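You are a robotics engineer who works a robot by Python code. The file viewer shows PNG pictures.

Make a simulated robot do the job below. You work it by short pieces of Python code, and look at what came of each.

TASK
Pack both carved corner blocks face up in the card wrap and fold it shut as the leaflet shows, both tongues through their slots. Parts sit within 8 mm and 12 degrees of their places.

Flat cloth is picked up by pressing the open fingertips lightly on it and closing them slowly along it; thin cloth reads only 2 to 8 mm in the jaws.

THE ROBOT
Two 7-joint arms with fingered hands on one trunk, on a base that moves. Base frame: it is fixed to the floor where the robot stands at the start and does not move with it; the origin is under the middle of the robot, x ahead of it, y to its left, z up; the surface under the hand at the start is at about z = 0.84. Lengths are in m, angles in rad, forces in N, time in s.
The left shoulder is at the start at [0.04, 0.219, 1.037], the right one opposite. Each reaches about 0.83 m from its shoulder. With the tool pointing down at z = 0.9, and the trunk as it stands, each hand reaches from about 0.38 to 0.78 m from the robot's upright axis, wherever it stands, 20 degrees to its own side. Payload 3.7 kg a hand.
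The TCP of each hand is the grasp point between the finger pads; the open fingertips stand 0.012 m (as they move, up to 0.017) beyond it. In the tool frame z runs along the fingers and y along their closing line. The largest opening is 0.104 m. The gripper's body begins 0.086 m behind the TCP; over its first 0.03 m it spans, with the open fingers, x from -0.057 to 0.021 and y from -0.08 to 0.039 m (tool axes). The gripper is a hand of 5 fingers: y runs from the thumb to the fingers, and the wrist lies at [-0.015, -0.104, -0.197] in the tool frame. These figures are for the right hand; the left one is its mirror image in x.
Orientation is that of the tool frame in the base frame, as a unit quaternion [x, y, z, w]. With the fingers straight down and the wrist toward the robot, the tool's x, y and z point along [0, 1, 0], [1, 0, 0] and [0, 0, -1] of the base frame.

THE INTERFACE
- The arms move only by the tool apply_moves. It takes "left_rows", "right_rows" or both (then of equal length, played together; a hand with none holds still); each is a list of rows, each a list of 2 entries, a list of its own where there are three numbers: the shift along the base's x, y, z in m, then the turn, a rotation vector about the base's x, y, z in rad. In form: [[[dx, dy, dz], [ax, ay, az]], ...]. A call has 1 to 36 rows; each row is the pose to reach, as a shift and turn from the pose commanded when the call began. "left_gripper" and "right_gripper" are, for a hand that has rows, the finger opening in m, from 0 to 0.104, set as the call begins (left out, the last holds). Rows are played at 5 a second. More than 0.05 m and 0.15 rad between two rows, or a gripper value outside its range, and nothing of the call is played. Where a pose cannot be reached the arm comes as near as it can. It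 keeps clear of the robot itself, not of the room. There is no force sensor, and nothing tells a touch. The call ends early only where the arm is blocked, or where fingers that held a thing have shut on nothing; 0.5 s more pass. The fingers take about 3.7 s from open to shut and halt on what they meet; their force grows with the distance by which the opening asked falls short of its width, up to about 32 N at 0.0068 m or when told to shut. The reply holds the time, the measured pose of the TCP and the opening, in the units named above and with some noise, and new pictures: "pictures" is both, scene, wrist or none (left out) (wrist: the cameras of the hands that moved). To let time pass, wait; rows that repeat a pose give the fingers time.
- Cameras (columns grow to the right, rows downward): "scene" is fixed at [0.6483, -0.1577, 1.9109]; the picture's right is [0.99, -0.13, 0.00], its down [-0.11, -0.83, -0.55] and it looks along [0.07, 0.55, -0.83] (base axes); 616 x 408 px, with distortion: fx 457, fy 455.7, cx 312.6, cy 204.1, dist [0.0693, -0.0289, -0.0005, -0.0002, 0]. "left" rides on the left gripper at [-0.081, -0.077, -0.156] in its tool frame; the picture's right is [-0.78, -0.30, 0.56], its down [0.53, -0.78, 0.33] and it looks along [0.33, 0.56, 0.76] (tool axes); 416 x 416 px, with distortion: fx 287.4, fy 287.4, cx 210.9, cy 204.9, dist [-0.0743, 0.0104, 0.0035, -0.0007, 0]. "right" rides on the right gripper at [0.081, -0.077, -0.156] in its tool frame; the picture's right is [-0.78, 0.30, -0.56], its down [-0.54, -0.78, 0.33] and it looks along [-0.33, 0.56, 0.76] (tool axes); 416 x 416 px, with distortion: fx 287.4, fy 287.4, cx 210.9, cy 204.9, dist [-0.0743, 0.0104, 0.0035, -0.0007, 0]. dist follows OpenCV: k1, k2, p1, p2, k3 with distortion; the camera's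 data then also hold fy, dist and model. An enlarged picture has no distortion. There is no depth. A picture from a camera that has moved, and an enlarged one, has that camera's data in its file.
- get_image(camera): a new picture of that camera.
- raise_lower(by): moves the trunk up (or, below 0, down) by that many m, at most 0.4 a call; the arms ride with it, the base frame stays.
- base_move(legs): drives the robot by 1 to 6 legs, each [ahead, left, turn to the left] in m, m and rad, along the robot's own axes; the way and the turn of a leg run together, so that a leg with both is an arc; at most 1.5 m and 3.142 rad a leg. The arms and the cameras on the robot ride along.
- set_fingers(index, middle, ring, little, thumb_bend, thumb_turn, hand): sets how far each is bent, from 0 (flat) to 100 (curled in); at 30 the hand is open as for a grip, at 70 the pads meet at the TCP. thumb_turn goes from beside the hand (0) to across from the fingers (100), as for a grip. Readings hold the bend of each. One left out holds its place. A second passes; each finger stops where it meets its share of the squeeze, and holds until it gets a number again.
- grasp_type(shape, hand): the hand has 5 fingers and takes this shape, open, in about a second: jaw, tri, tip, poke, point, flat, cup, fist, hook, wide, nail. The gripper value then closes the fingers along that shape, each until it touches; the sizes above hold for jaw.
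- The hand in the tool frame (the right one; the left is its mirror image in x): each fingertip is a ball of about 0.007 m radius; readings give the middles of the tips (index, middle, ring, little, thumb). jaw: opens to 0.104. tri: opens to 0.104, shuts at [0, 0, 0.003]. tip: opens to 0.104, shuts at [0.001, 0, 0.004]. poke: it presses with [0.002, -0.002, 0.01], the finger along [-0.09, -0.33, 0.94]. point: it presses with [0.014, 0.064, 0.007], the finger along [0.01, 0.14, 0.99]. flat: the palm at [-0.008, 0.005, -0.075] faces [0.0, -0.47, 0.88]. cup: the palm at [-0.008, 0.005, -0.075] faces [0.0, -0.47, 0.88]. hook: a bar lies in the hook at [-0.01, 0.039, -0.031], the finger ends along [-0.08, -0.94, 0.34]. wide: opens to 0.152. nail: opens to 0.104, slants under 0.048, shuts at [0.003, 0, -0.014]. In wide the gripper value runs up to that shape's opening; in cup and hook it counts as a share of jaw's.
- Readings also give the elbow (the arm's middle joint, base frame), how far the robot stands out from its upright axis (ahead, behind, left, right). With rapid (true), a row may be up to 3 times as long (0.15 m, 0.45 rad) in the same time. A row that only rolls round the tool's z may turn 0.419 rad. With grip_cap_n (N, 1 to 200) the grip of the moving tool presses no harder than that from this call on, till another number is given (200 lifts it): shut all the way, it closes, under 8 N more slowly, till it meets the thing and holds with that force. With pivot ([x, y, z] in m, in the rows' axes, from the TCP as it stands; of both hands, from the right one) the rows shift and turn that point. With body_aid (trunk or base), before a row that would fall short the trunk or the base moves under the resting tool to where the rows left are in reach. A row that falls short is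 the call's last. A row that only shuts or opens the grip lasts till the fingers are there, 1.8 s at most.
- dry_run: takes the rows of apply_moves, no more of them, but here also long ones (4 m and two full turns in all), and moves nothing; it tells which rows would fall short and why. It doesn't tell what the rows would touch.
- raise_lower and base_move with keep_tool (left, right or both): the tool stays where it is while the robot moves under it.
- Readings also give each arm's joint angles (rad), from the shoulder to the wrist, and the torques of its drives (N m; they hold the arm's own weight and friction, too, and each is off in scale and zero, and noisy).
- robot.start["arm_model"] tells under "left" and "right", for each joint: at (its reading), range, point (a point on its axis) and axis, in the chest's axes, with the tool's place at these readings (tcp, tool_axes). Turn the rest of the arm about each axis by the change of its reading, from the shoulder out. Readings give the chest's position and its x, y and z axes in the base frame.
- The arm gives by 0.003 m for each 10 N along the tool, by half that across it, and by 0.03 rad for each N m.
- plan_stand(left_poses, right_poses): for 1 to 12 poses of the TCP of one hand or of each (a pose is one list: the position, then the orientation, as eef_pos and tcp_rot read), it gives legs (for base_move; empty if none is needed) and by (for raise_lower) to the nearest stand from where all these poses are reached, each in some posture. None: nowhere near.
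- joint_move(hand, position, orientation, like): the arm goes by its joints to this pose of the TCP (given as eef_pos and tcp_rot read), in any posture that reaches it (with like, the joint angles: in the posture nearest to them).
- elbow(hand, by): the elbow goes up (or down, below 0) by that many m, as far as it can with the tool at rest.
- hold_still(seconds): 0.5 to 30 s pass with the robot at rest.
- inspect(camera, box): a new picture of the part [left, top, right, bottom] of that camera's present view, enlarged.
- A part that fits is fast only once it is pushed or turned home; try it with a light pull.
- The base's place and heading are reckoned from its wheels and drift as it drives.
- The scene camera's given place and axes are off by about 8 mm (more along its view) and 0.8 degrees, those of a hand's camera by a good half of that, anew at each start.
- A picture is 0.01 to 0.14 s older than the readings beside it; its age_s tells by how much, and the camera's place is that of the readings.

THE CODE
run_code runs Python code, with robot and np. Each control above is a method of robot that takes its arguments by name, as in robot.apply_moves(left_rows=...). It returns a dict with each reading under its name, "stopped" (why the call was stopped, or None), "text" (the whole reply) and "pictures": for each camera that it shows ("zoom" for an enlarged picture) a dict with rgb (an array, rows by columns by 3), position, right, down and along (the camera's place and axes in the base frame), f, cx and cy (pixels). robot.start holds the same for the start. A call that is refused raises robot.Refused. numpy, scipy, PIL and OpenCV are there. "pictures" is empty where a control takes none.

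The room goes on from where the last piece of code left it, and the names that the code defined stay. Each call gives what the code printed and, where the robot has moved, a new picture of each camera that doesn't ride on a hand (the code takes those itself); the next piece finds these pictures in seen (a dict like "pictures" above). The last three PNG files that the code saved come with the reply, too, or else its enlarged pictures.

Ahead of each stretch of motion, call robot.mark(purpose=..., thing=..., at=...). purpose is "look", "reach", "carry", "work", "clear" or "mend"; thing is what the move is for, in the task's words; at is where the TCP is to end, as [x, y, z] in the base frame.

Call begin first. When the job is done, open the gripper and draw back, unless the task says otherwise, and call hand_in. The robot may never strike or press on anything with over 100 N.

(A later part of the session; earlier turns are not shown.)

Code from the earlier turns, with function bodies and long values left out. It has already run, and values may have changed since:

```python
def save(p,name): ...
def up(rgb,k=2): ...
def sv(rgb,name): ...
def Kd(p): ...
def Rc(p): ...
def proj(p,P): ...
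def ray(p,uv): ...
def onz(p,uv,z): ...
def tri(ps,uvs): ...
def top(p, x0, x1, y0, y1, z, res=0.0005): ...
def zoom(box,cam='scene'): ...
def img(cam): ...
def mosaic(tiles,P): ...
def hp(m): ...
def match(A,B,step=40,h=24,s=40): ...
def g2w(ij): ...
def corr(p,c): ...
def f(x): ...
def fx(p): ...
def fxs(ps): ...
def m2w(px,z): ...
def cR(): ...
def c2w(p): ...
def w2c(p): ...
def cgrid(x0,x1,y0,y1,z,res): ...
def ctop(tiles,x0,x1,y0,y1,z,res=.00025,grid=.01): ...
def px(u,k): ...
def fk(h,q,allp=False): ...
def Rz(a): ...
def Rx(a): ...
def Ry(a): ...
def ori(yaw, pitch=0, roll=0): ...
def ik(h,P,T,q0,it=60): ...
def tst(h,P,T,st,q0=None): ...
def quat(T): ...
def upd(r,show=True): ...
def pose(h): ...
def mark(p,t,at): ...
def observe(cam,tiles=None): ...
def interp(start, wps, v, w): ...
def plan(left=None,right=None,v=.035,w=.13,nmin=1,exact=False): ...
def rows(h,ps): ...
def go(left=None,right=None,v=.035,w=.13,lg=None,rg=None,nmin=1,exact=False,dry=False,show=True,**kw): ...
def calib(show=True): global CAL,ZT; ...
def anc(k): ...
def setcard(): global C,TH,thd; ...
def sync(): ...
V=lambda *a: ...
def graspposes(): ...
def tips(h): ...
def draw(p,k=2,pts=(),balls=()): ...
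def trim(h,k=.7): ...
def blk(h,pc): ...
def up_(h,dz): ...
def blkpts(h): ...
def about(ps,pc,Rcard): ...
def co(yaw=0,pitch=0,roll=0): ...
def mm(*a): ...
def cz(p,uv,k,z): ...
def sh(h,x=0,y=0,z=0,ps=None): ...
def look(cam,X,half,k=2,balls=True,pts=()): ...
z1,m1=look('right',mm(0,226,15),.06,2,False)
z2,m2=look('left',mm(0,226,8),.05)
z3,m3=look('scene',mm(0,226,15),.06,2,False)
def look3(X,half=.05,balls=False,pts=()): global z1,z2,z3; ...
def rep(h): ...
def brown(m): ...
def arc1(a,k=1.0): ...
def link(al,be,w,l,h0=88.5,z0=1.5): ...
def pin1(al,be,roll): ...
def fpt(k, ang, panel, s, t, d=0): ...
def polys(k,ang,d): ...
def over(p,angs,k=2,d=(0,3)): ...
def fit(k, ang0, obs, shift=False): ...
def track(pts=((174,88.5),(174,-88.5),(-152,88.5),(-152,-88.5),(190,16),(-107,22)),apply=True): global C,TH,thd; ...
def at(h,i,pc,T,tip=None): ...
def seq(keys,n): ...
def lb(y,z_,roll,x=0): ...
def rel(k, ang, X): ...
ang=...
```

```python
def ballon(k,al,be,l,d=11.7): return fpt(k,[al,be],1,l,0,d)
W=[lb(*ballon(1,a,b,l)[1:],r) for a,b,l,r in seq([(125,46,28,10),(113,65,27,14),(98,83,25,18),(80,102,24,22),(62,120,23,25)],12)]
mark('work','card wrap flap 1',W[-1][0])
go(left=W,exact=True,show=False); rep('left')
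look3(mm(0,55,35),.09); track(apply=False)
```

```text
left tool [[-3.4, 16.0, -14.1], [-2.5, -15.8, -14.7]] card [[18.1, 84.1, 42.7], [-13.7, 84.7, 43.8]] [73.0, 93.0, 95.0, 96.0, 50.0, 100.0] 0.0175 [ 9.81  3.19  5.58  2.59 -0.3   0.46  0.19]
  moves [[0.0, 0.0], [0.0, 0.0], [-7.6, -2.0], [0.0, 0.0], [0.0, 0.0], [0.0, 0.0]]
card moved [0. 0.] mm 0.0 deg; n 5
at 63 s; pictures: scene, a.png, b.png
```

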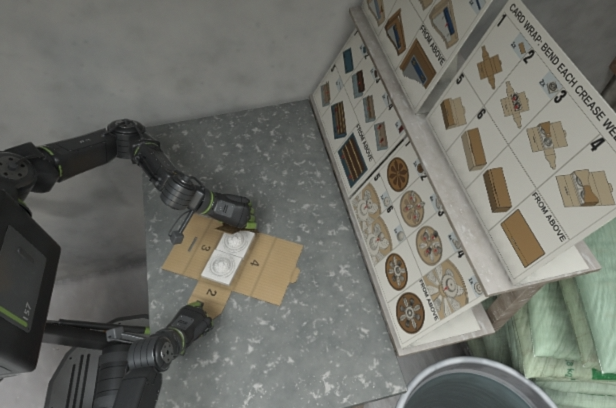

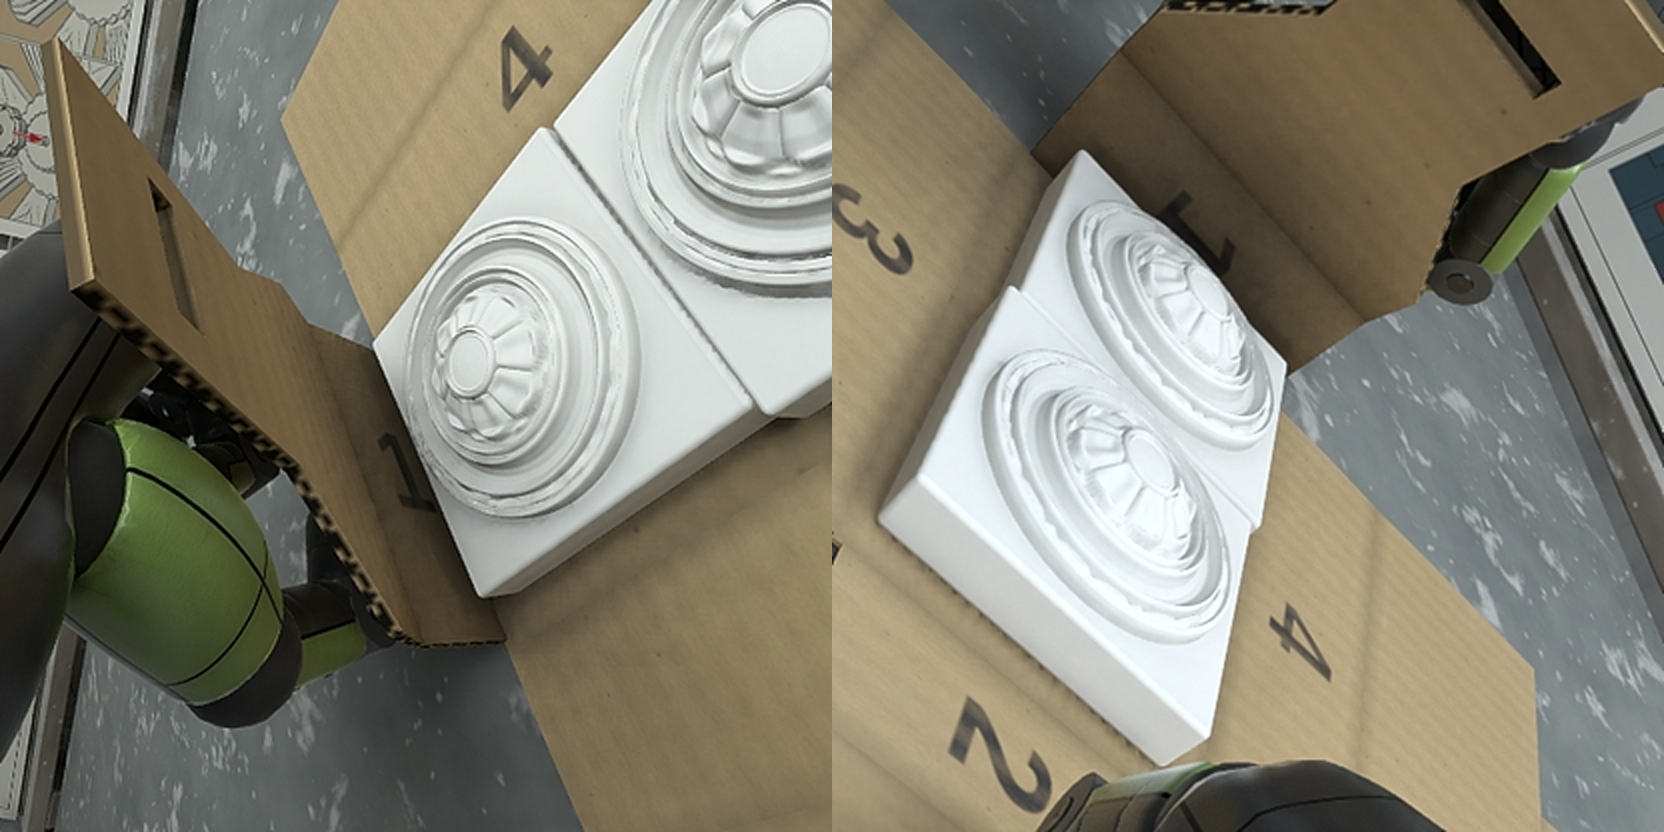

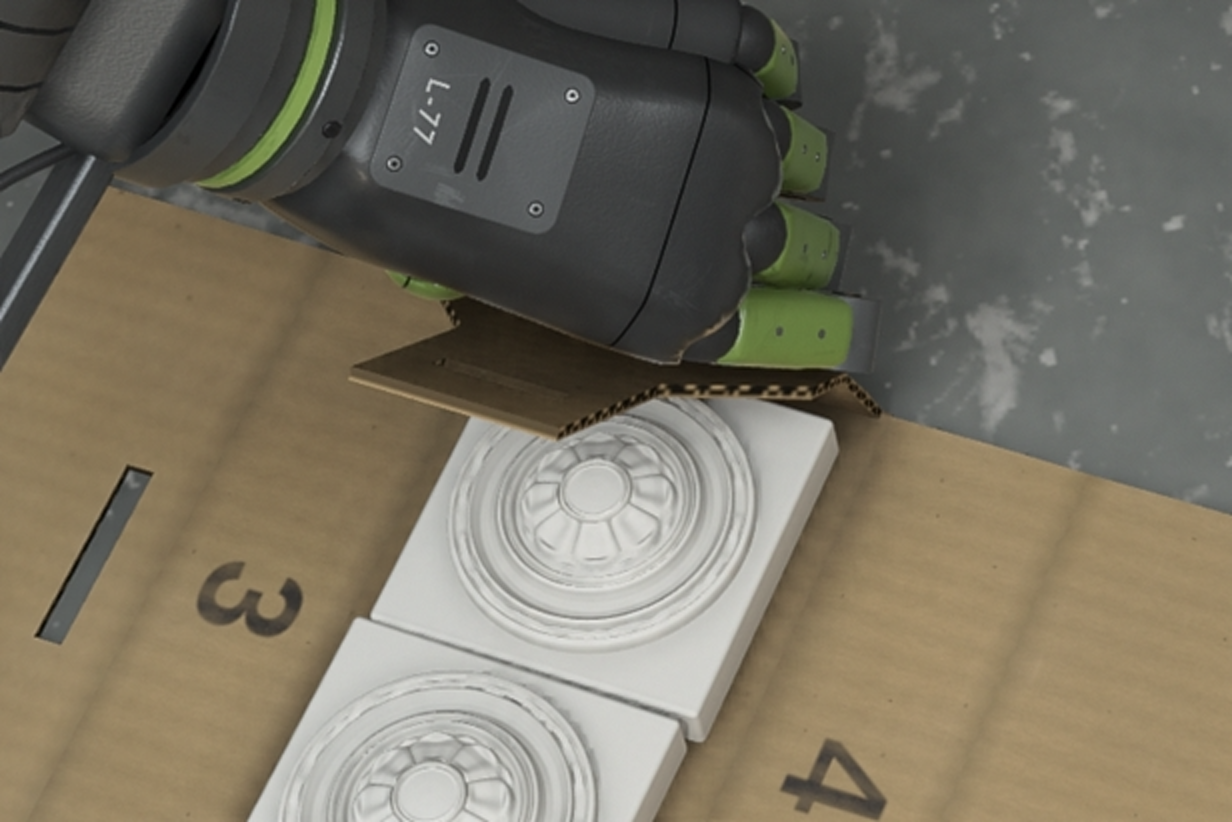

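```python
ang=fit(1,[105,25],[(z3,(350,378),1,110.8,-23.2,0),(z3,(557,440),1,110.8,23.2,0),(z2,(96,278),1,110.8,-23.2,0),(z2,(58,40),1,110.8,23.2,0),(z1,(1123-832,46),1,0,-45.3,0),(z1,(1364-832,324),1,0,45.3,0),(z1,(1418-832,303),1,20.3,45.3,0),(z1,(1459-832,186),1,55.3,23.2,0)])
print([rel(1,ang,X) for X in w2c(tips('left'))[[0,4]]*1000])
sv(np.hstack([up(img('left')['rgb']),up(img('right')['rgb'])]),'a.png')
```

```text
flap 1 angles [109.7  20.9] shift [0.8 0.7] res mm [-0.4  0.6  0.2  0.8 -0.5  0.4 -0.4 -0.6 -1.1  0.5  0.4 -0.6  0.  -0.6  0.9 -0.8]
[array([-1.1, 11.6]), array([-0.6, 12.6])]
at 63 s; pictures: a.png
```

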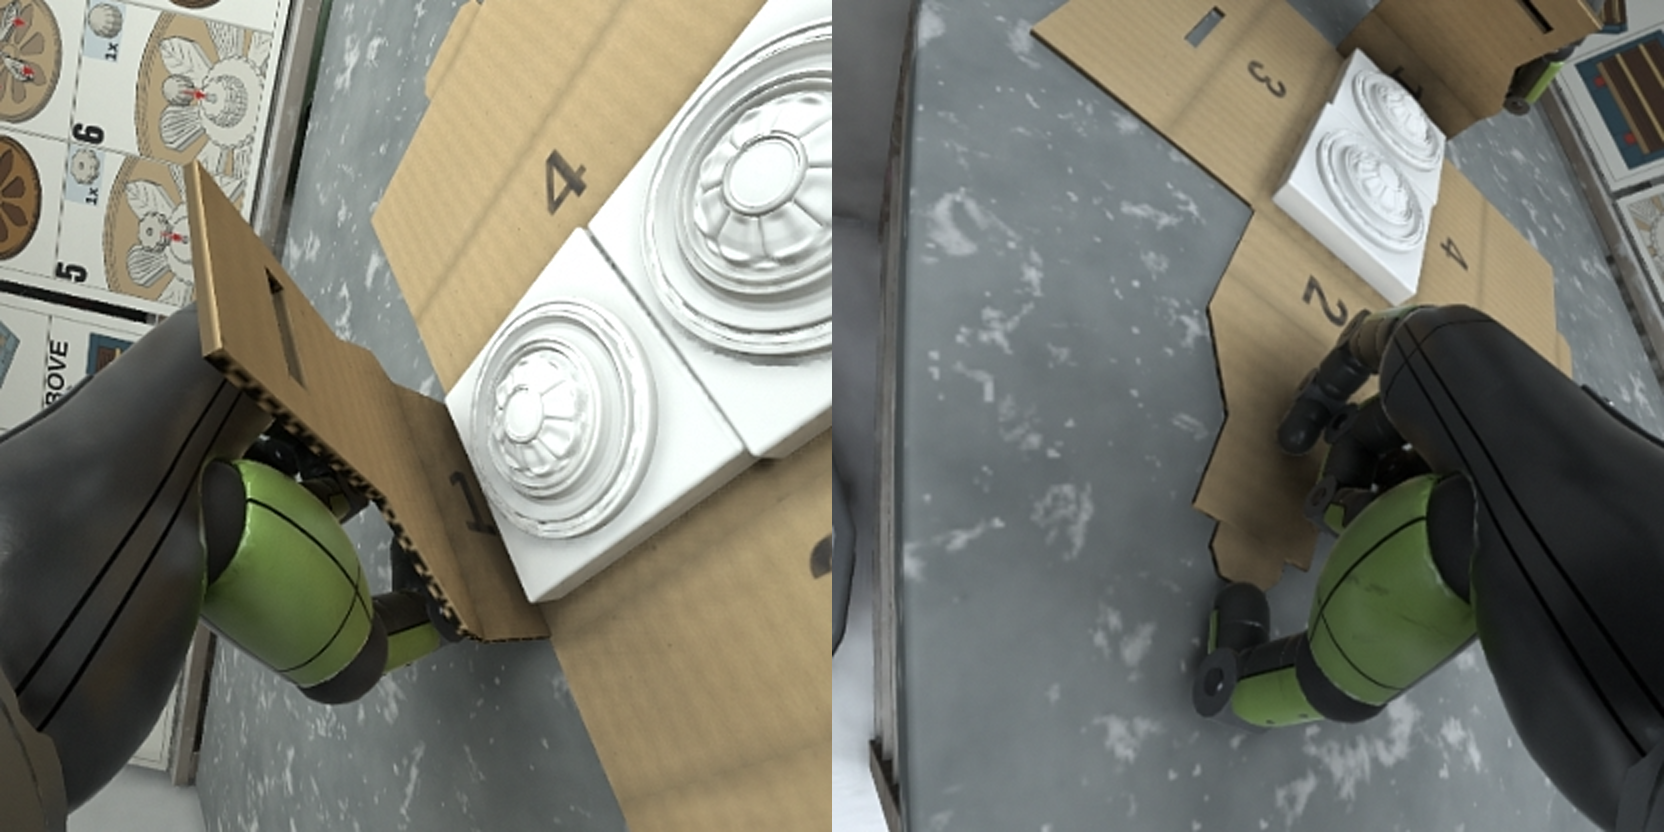

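```python
mark('mend','card wrap flap 1',lb(78,132,-3)[0])
go(left=[lb(100,62,8),lb(98,100,-3),lb(80,132,-3)],v=.02,lg=.058,nmin=8,show=False); rep('left')
look3(mm(0,55,90),.09)
```

```text
left tool [[-0.3, 35.8, -6.7], [-0.4, -37.1, -7.0]] card [[38.6, 83.0, 123.9], [-34.3, 83.0, 124.2]] [52.0, 93.0, 95.0, 96.0, 38.0, 100.0] 0.058 [10.05  4.16  6.08  1.83 -0.13  0.75  0.12]
at 65 s; pictures: scene, a.png, b.png
```

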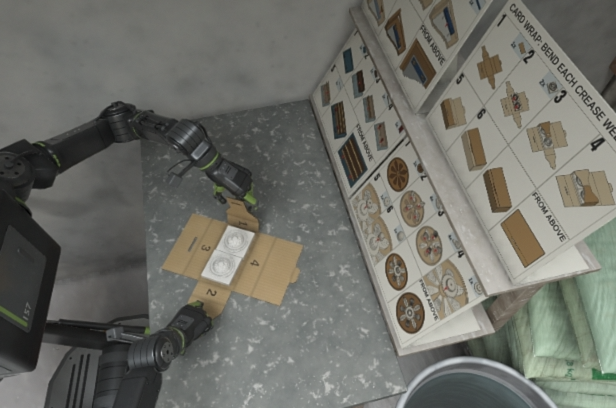

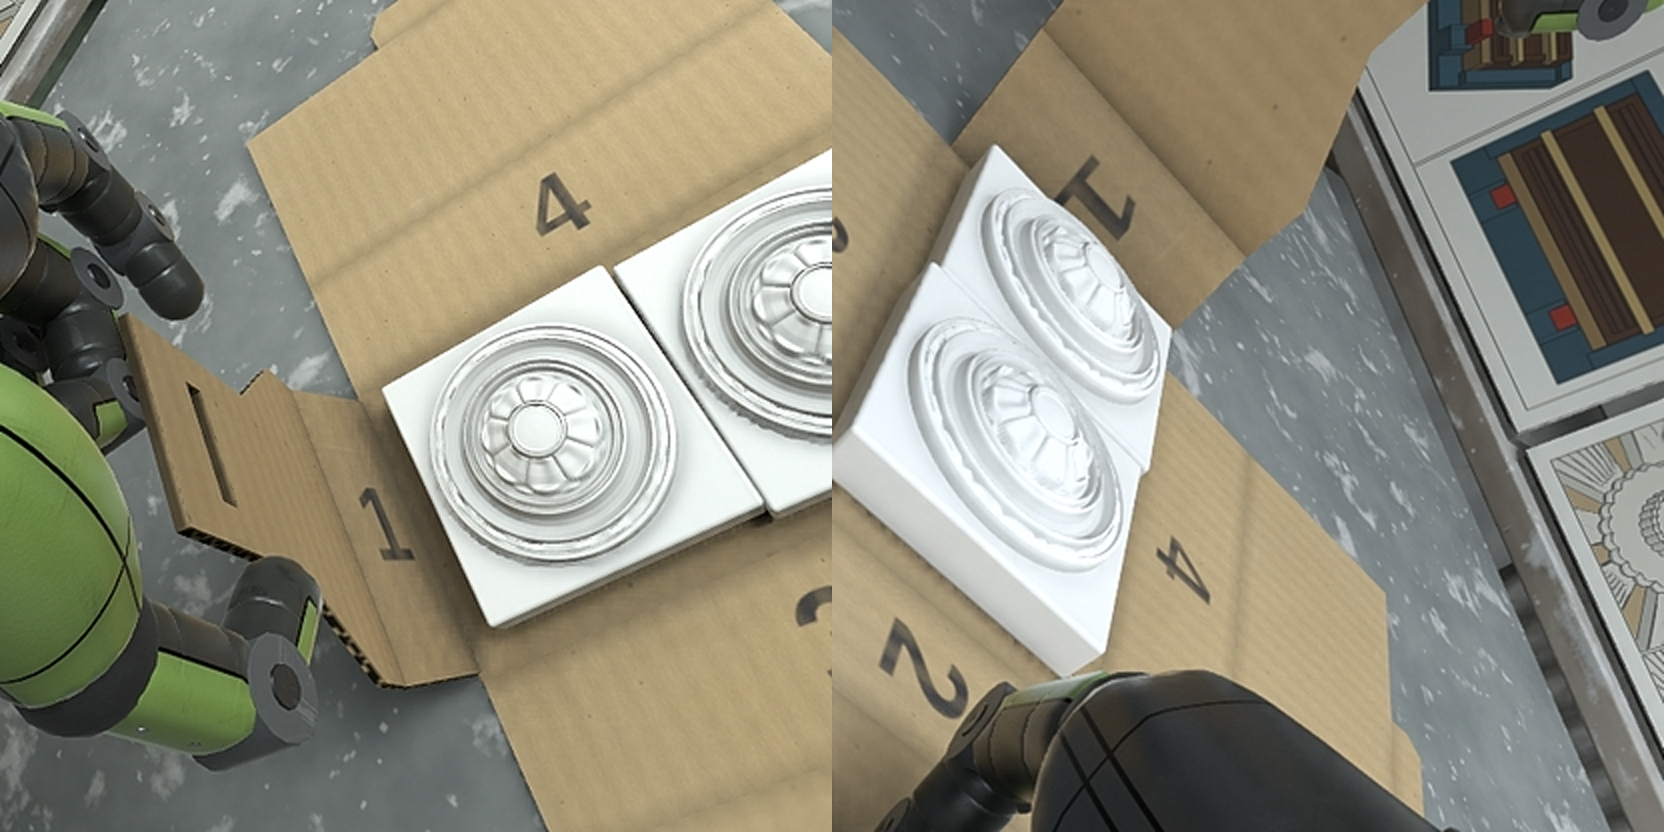

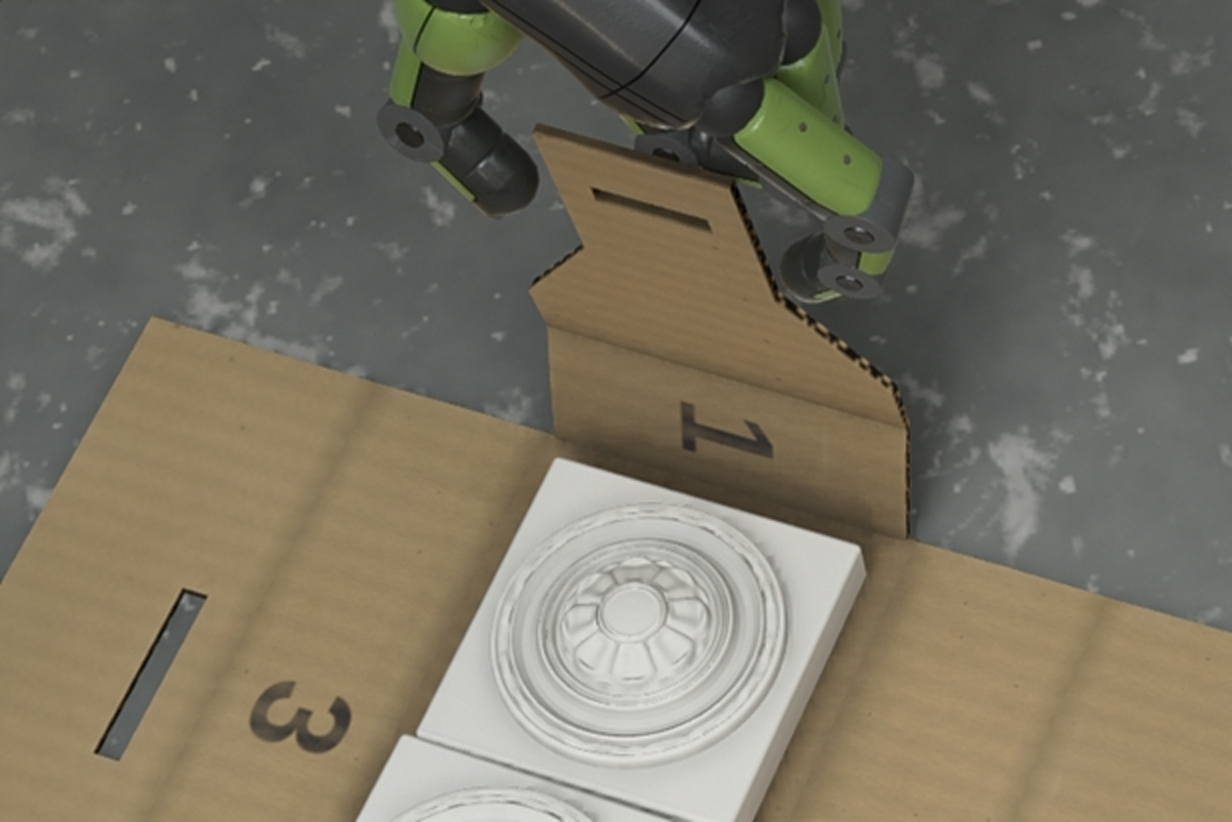

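```python
ang=fit(1,[75,20],[(z3,(533,133),1,110.8,-23.2,0),(z3,(730,187),1,110.8,23.2,0),(z2,(190,526),1,110.8,-23.2,0),(z2,(128,312),1,110.8,23.2,0),(z1,(1039-832,28),1,0,-45.3,0),(z1,(1247-832,257),1,0,45.3,0),(z1,(1302-832,215),1,20.3,45.3,0),(z1,(1372-832,51),1,55.3,23.2,0),(z3,(548,326),1,0,-45.3,0),(z3,(905,427),1,0,45.3,0)])
print([rel(1,ang,X) for X in w2c(tips('left'))[[0,1,4]]*1000])
```

```text
flap 1 angles [70.2 27.1] shift [ 0.6 -1.2] res mm [ 0.1  0.3  0.6  0.8 -0.2  0.  -0.1 -0.3  0.4 -1.  -0.5 -0.6  0.7 -2.4  0.  -0.9  0.4  0.2  0.9  0.9]
[array([88.5, -5.5]), array([126.4,  10.5]), array([88.8, -5.5])]
at 65 s; pictures: none, as the robot has not moved
```

```python
go(left=[sh('left',-2,8,13)],nmin=3,show=False); rep('left')
look3(mm(0,85,90),.09)
```

```text
left tool [[-0.3, 35.8, -6.7], [-0.4, -37.1, -7.0]] card [[37.2, 90.8, 137.4], [-35.7, 90.9, 137.7]] [52.0, 93.0, 95.0, 96.0, 38.0, 100.0] 0.058 [10.7   4.06  6.5   1.11 -0.06  0.72  0.06]
at 66 s; pictures: scene, a.png, b.png
```

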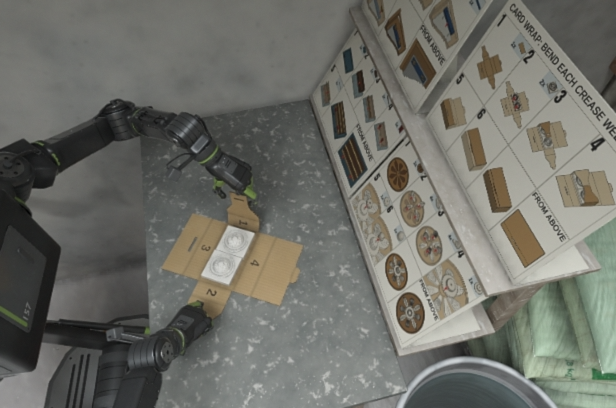

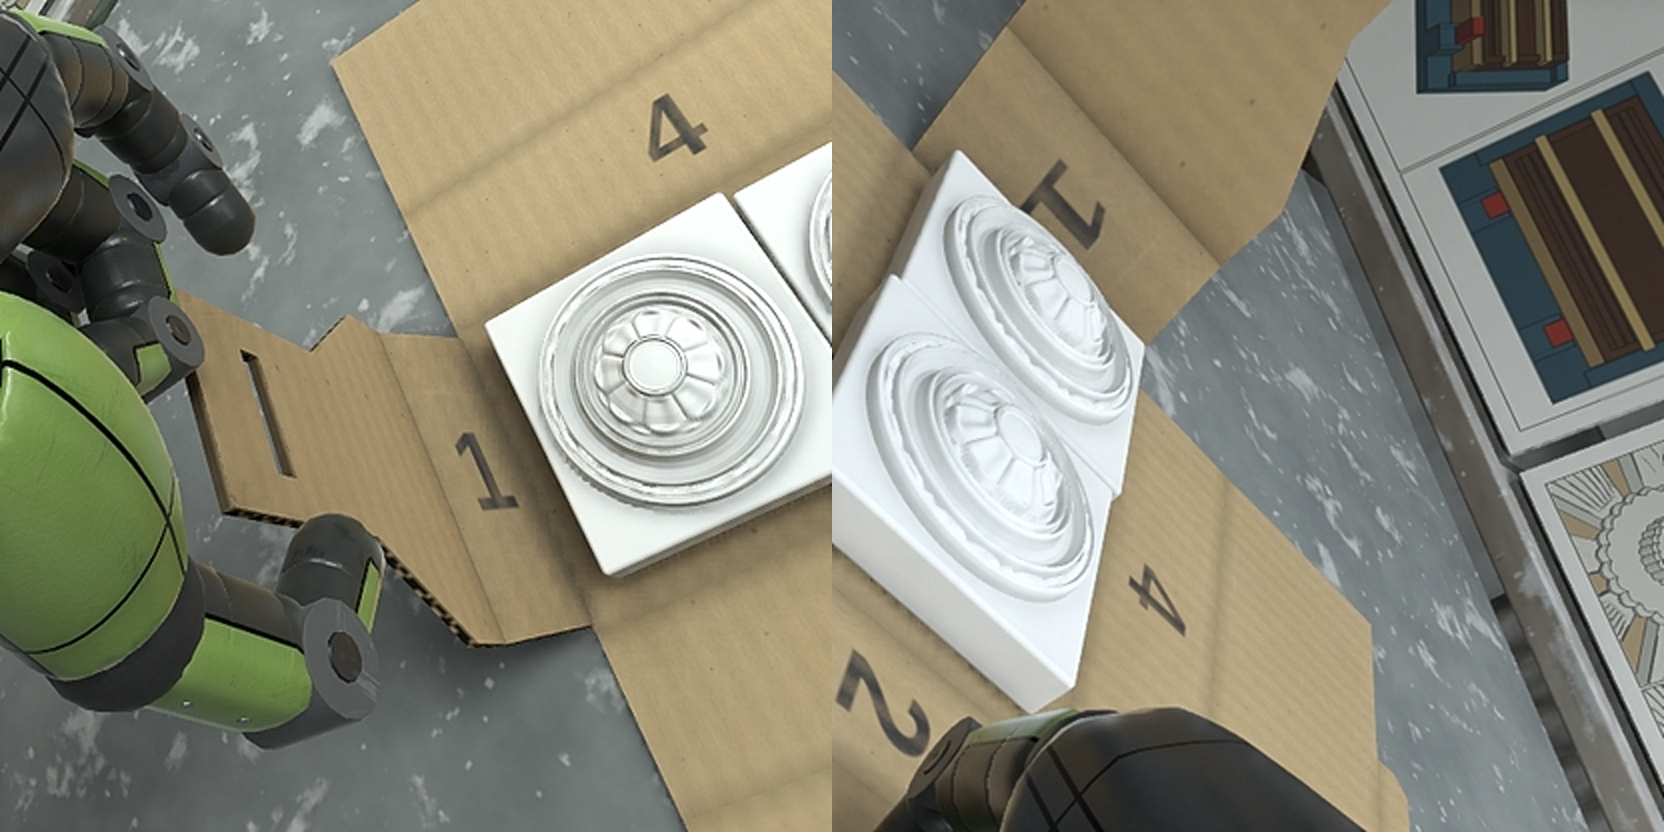

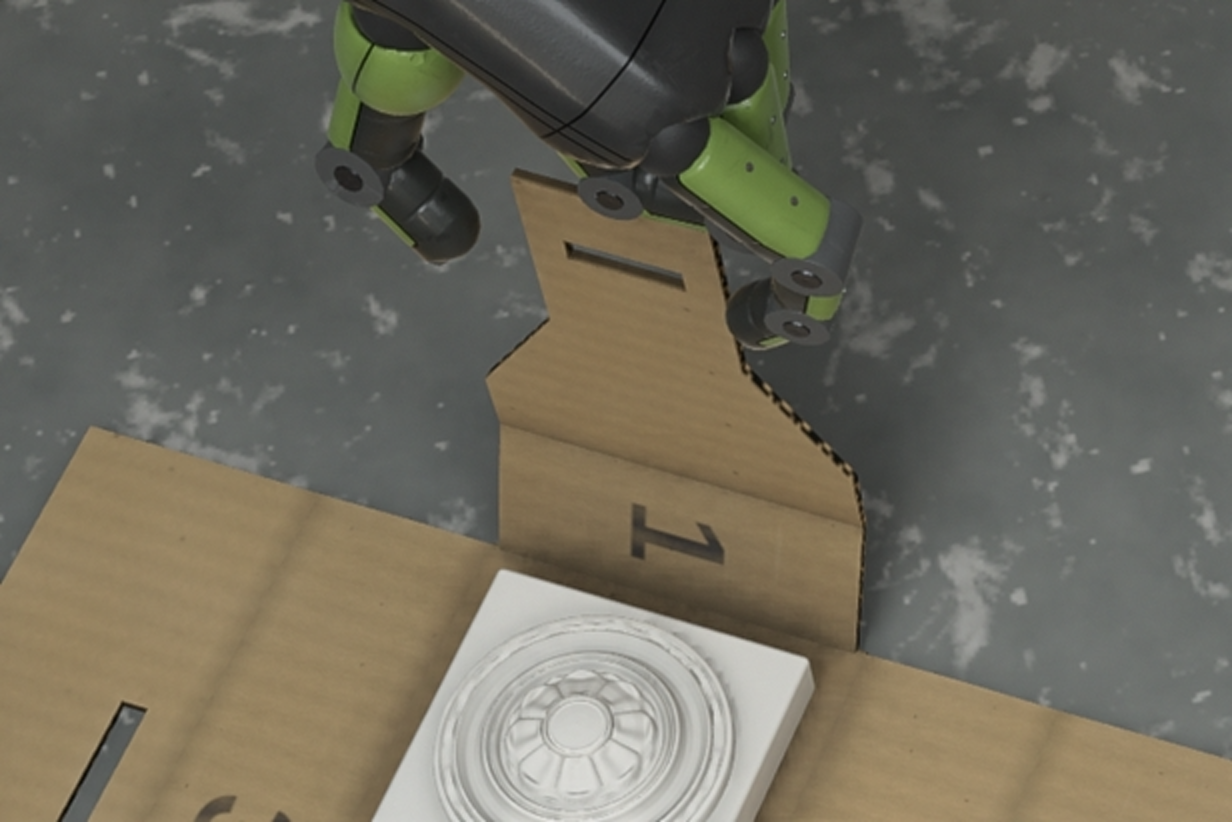

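```python
ang=fit(1,[70,20],[(z3,(512,177),1,110.8,-23.2,0),(z3,(486,378),1,20.3,-45.3,0),(z2,(231,507),1,110.8,-23.2,0),(z2,(347,317),1,20.3,45.3,0),(z1,(1007-832,26),1,0,-45.3,0),(z1,(1219-832,268),1,0,45.3,0),(z1,(1275-832,221),1,20.3,45.3,0),(z1,(1349-832,47),1,55.3,23.2,0),(z3,(499,423),1,0,-45.3,0),(z3,(860,526),1,0,45.3,0)])
print([rel(1,ang,X) for X in w2c(tips('left'))[[0,1,4]]*1000])
za=zoom([560,170,600,205]); zb=zoom([475,160,515,215]);zc_=zoom([500,205,550,270])
sv(up(np.rot90(za['rgb'])),'a.png'); sv(up(np.rot90(zb['rgb'])),'b.png'); sv(up(np.rot90(zc_['rgb'])),'c.png')
```

```text
flap 1 angles [61.3 29.1] shift [ 0.7 -1.7] res mm [ 0.4  0.3  0.9 -0.   0.9  0.1  0.3 -0.5 -1.2 -0.4 -0.6 -0.8  1.2 -2.9  0.2 -2.3  1.3  0.4  1.7  0.9]
[array([102.9, -13.4]), array([142.4,  -2.1]), array([103.2, -13.4])]
at 66 s; pictures: a.png, b.png, c.png
```

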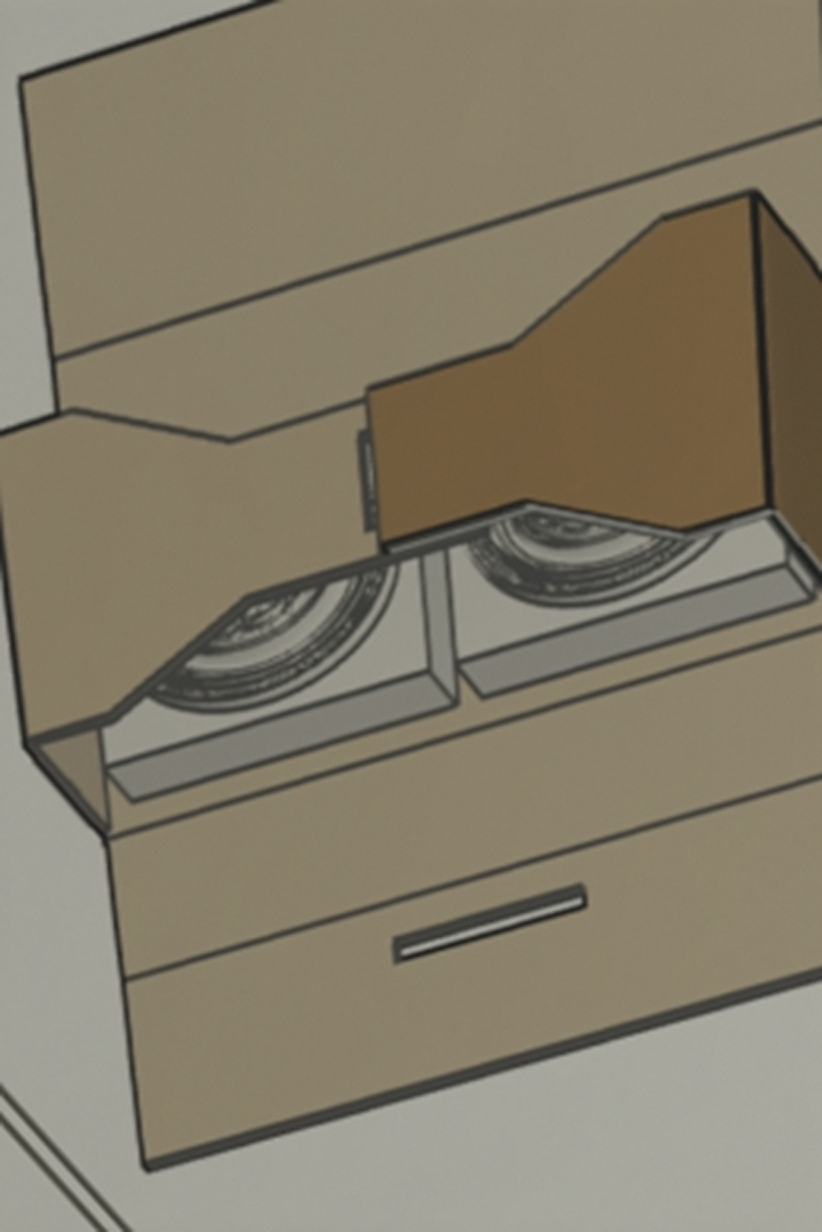

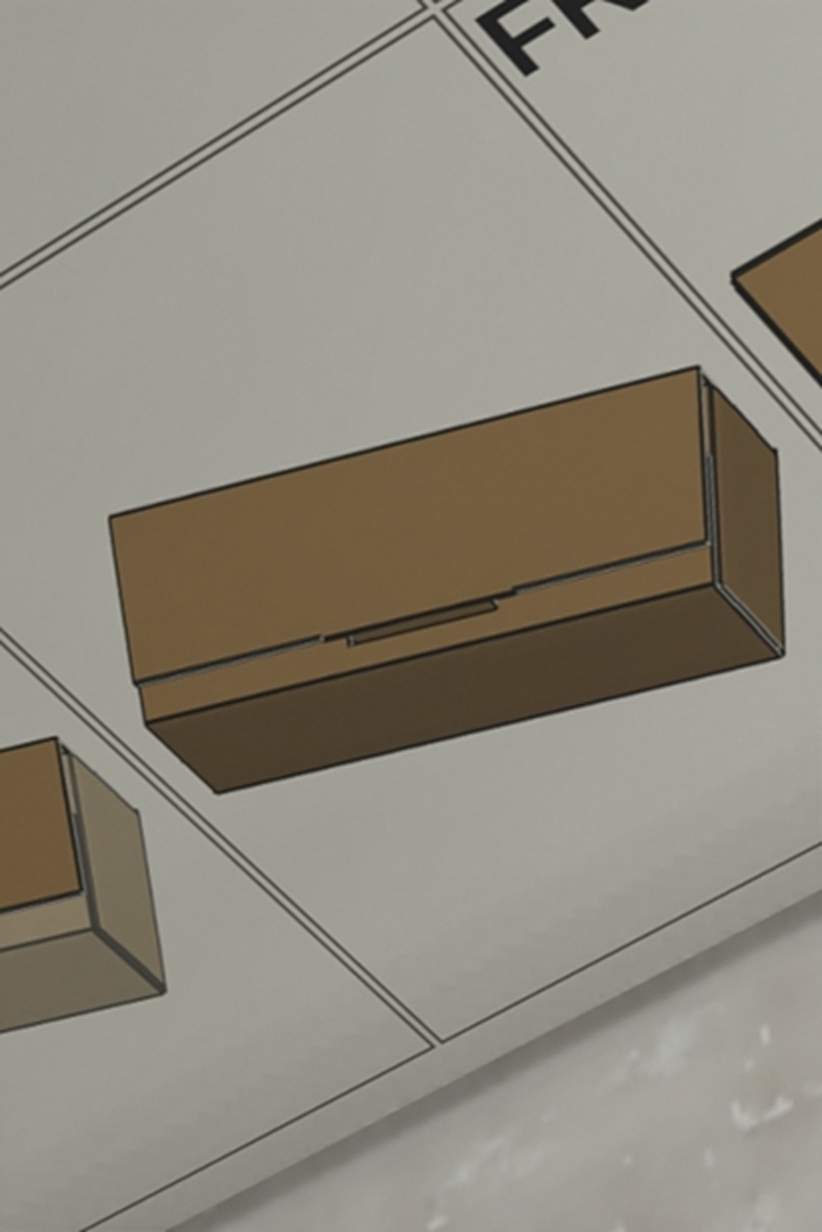

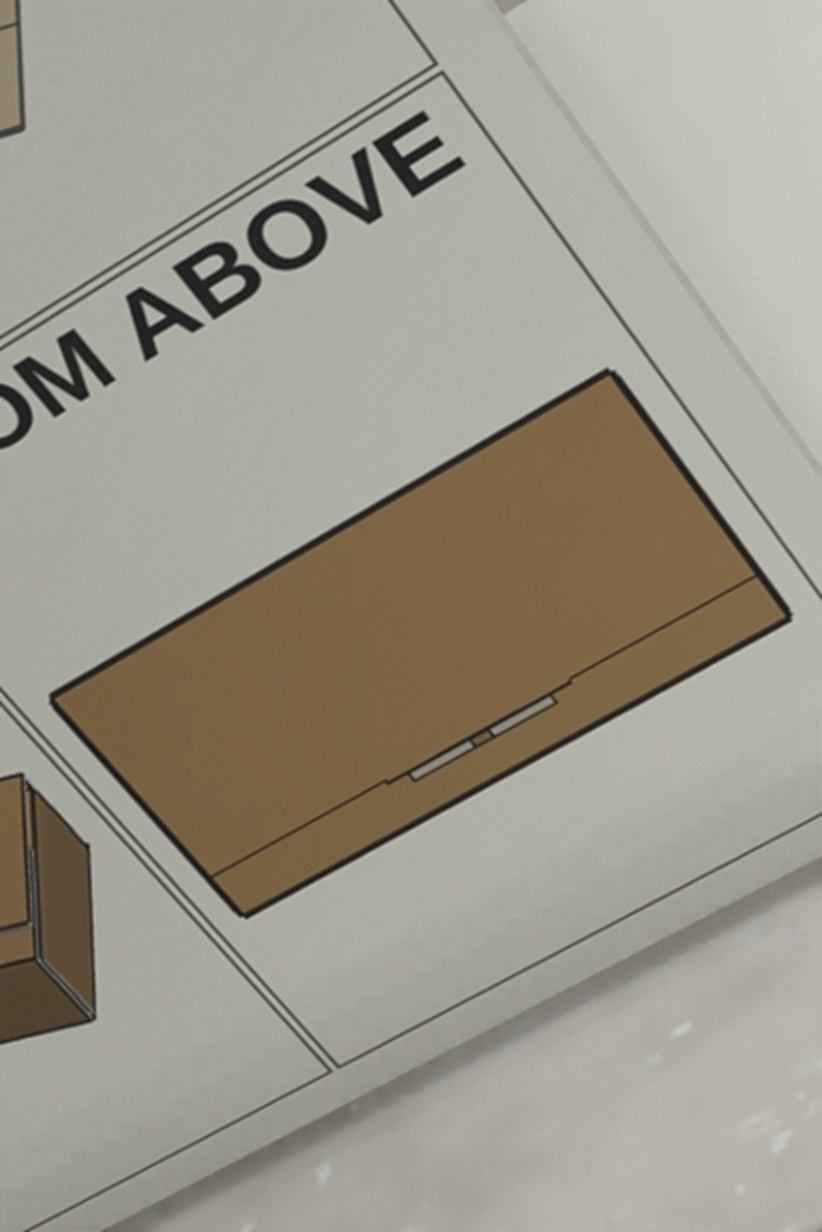

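```python
def t2(*a):
    X,e=tri([fx(p) for p,u in a],[px(u,2) for p,u in a]); return np.round(w2c(X)*1000,1),np.round(np.array(e)*1000,1)
print('DIP',t2((z3,(609,196)),(z2,(177,329))))
print('end',t2((z3,(512,177)),(z2,(231,507))))
print('sh',t2((z3,(486,378)),(z2,(474,643))), t2((z2,(347,317)),(z1,(1275-832,221))))
print('h2',t2((z3,(499,423)),(z1,(1007-832,26)),(z2,(507,640))), t2((z3,(860,526)),(z1,(1219-832,268)),(z2,(381,333))))
print('h1',t2((z3,(499,546)),(z1,(914-832,151)),(z2,(592,627))), t2((z3,(856,650)),(z2,(457,337))))
look3(mm(0,105,142),.04)
```

```text
DIP (array([  5.2,  95.2, 160.9]), array([0.1, 0.1]))
end (array([-22.5, 102.2, 146.8]), array([0.3, 0.3]))
sh (array([-45. , 102.9,  55.9]), array([0.5, 0.5])) (array([ 47.6, 104.7,  52.1]), array([0.4, 0.4]))
h2 (array([-44.5, 102.3,  35.9]), array([1., 1., 0.])) (array([ 45.5, 102.5,  35.5]), array([1.3, 1.3, 0.1]))
h1 (array([-44.8,  89.3,   1.9]), array([0.7, 1.5, 0.9])) (array([45.8, 89.2,  3.7]), array([0.5, 0.5]))
at 66 s; pictures: a.png, b.png
```

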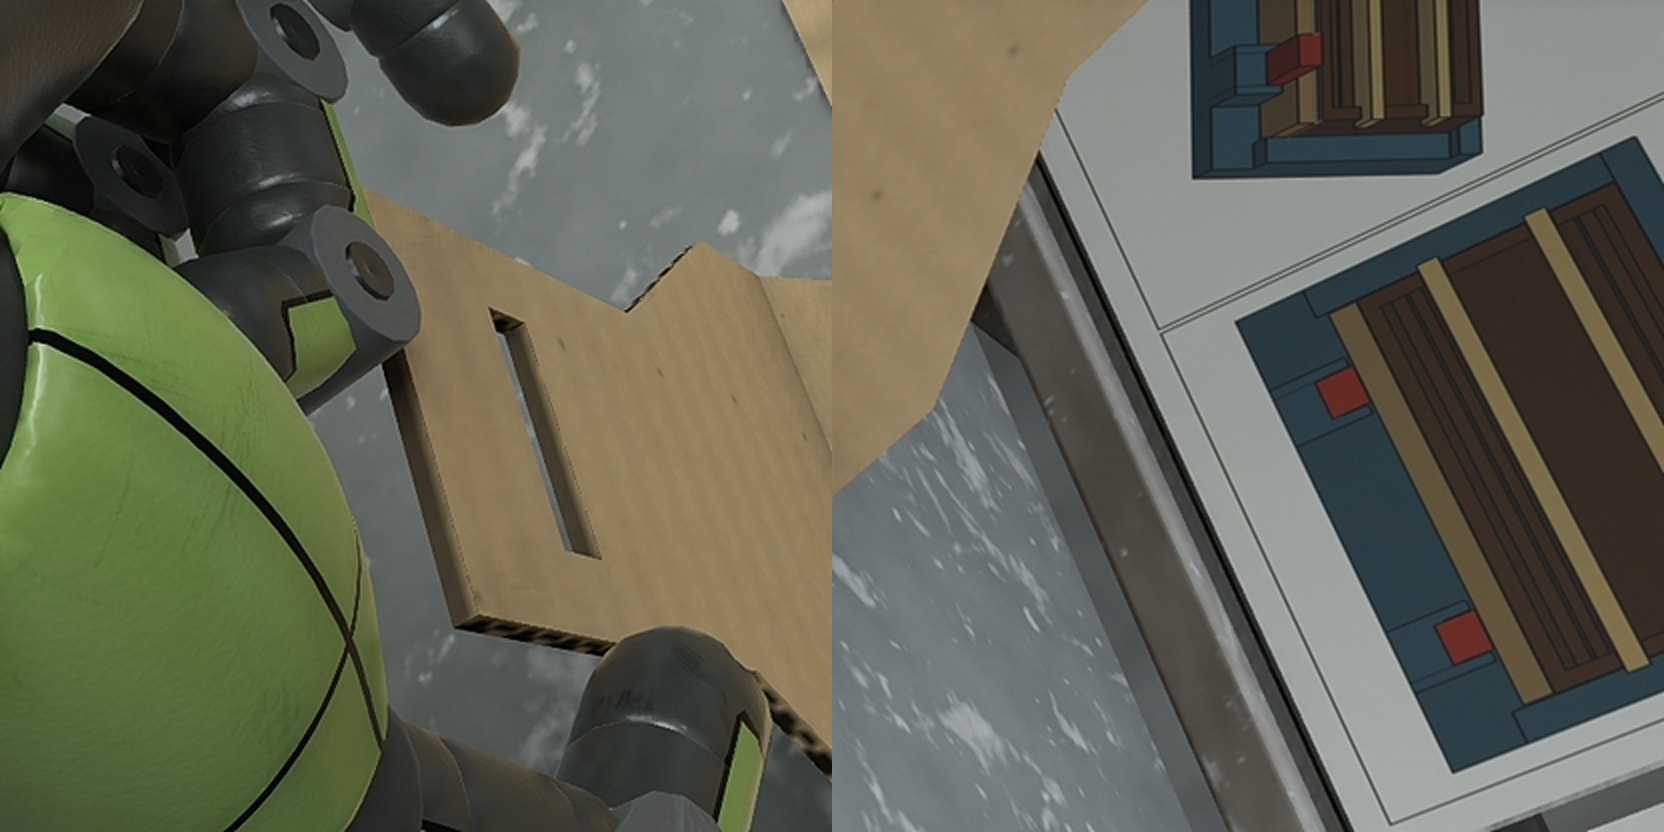

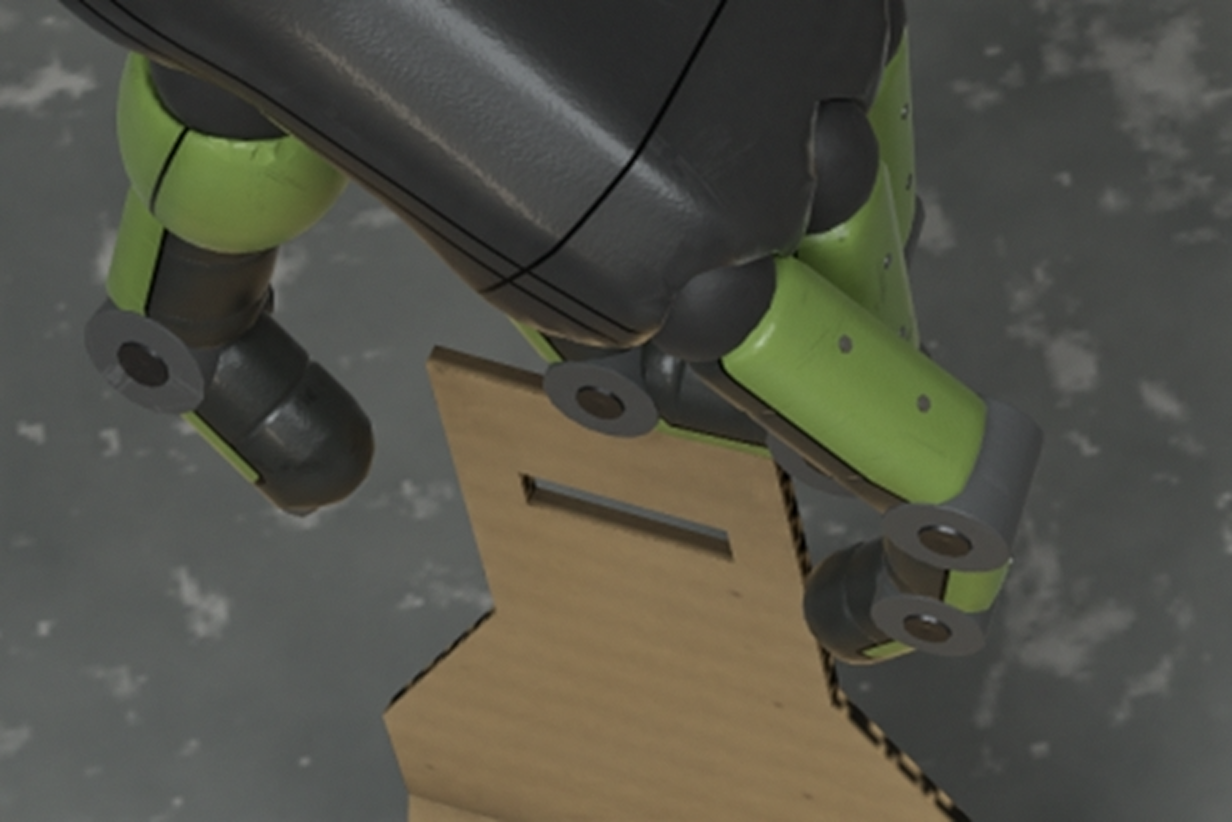

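```python
RTH=(1.4,-31.3,-13.3)
def rt(y,z_,pitch=4,x=1): return at('right',4,(x,y,z_),co(90,pitch),RTH)
mark('work','card wrap tongue of flap 2',rt(-236,15.5)[0])
go(right=[rt(-243,11,2),rt(-243,7.5),rt(-240,7.5),rt(-237.5,7.5)],exact=True,show=False); rep('right')
z1,m=look('right',mm(0,-225,5),.035,2,False); sv(over(z1,{2:[0,0,0]}),'a.png'); track(apply=False)
```

```text
right tool [[1.8, 29.6, -13.9], [1.1, -31.4, -13.2]] card [[0.0, -177.8, 13.2], [0.5, -238.6, 8.2]] [61.0, 93.0, 95.0, 96.0, 39.0, 100.0] 0.0475 [11.01 -0.24  6.    1.08 -0.4  -0.95  0.18]
  moves [[0.0, 2.0], [0.0, 1.6], [0.0, 2.4], [0.0, 2.0], [0.0, 1.6], [0.0, 2.0]]
card moved [-0.  2.] mm -0.06 deg; n 6
at 67 s; pictures: scene, a.png
```

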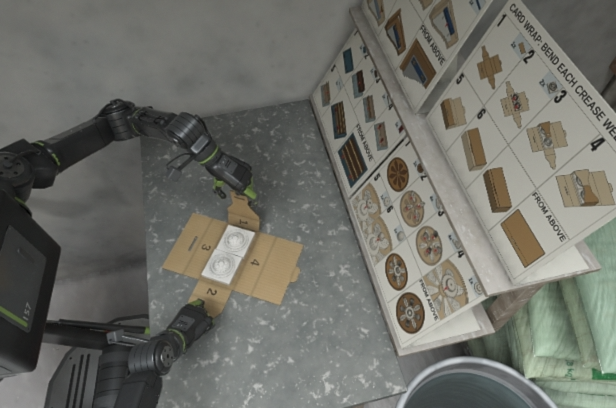

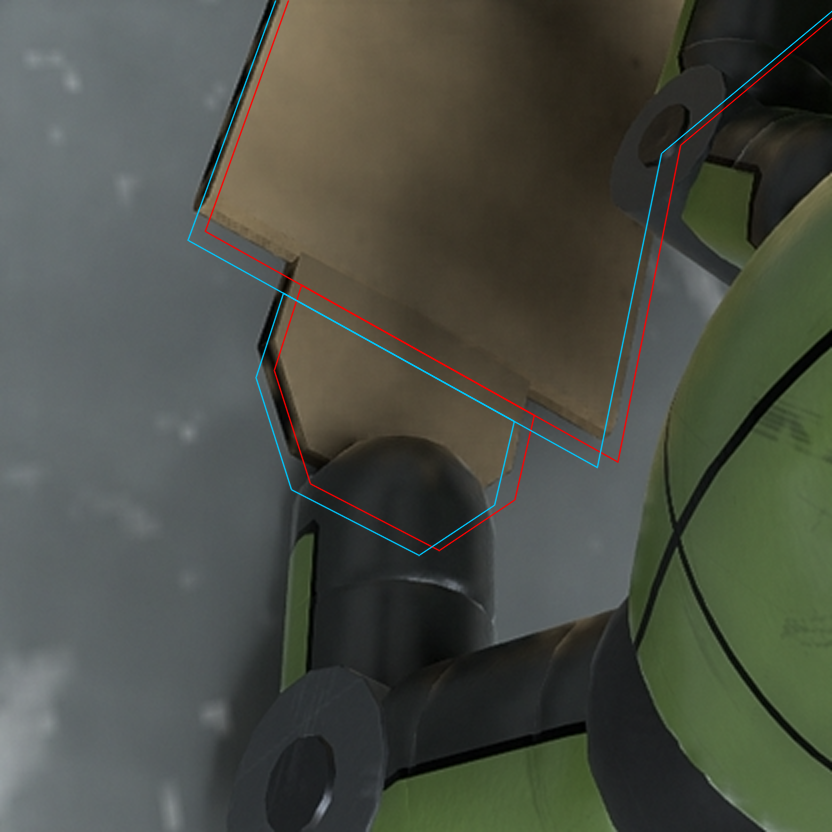

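```python
go(right=[rt(*a) for a in [(-236.6,9.5),(-235.4,12),(-233.6,15.5),(-231.2,18.4)]],exact=True,show=False); rep('right')
track(); z1,m=look('right',mm(0,-225,5),.035,2,False); sv(np.hstack([m,over(z1,{2:[0,0,45]})]),'a.png')
```

```text
right tool [[1.8, 29.6, -13.9], [1.1, -31.4, -13.2]] card [[-0.7, -170.7, 23.2], [-0.3, -231.5, 18.4]] [61.0, 93.0, 95.0, 96.0, 39.0, 100.0] 0.0471 [11.93 -0.18  6.14  0.79 -0.23 -0.95  0.16]
  moves [[0.0, 8.0], [0.0, 7.6], [-0.4, 7.6], [0.0, 7.2], [0.0, 7.6], [0.0, 7.2]]
card moved [-0.1  7.5] mm 0.07 deg; n 6
at 68 s; pictures: scene, a.png
```

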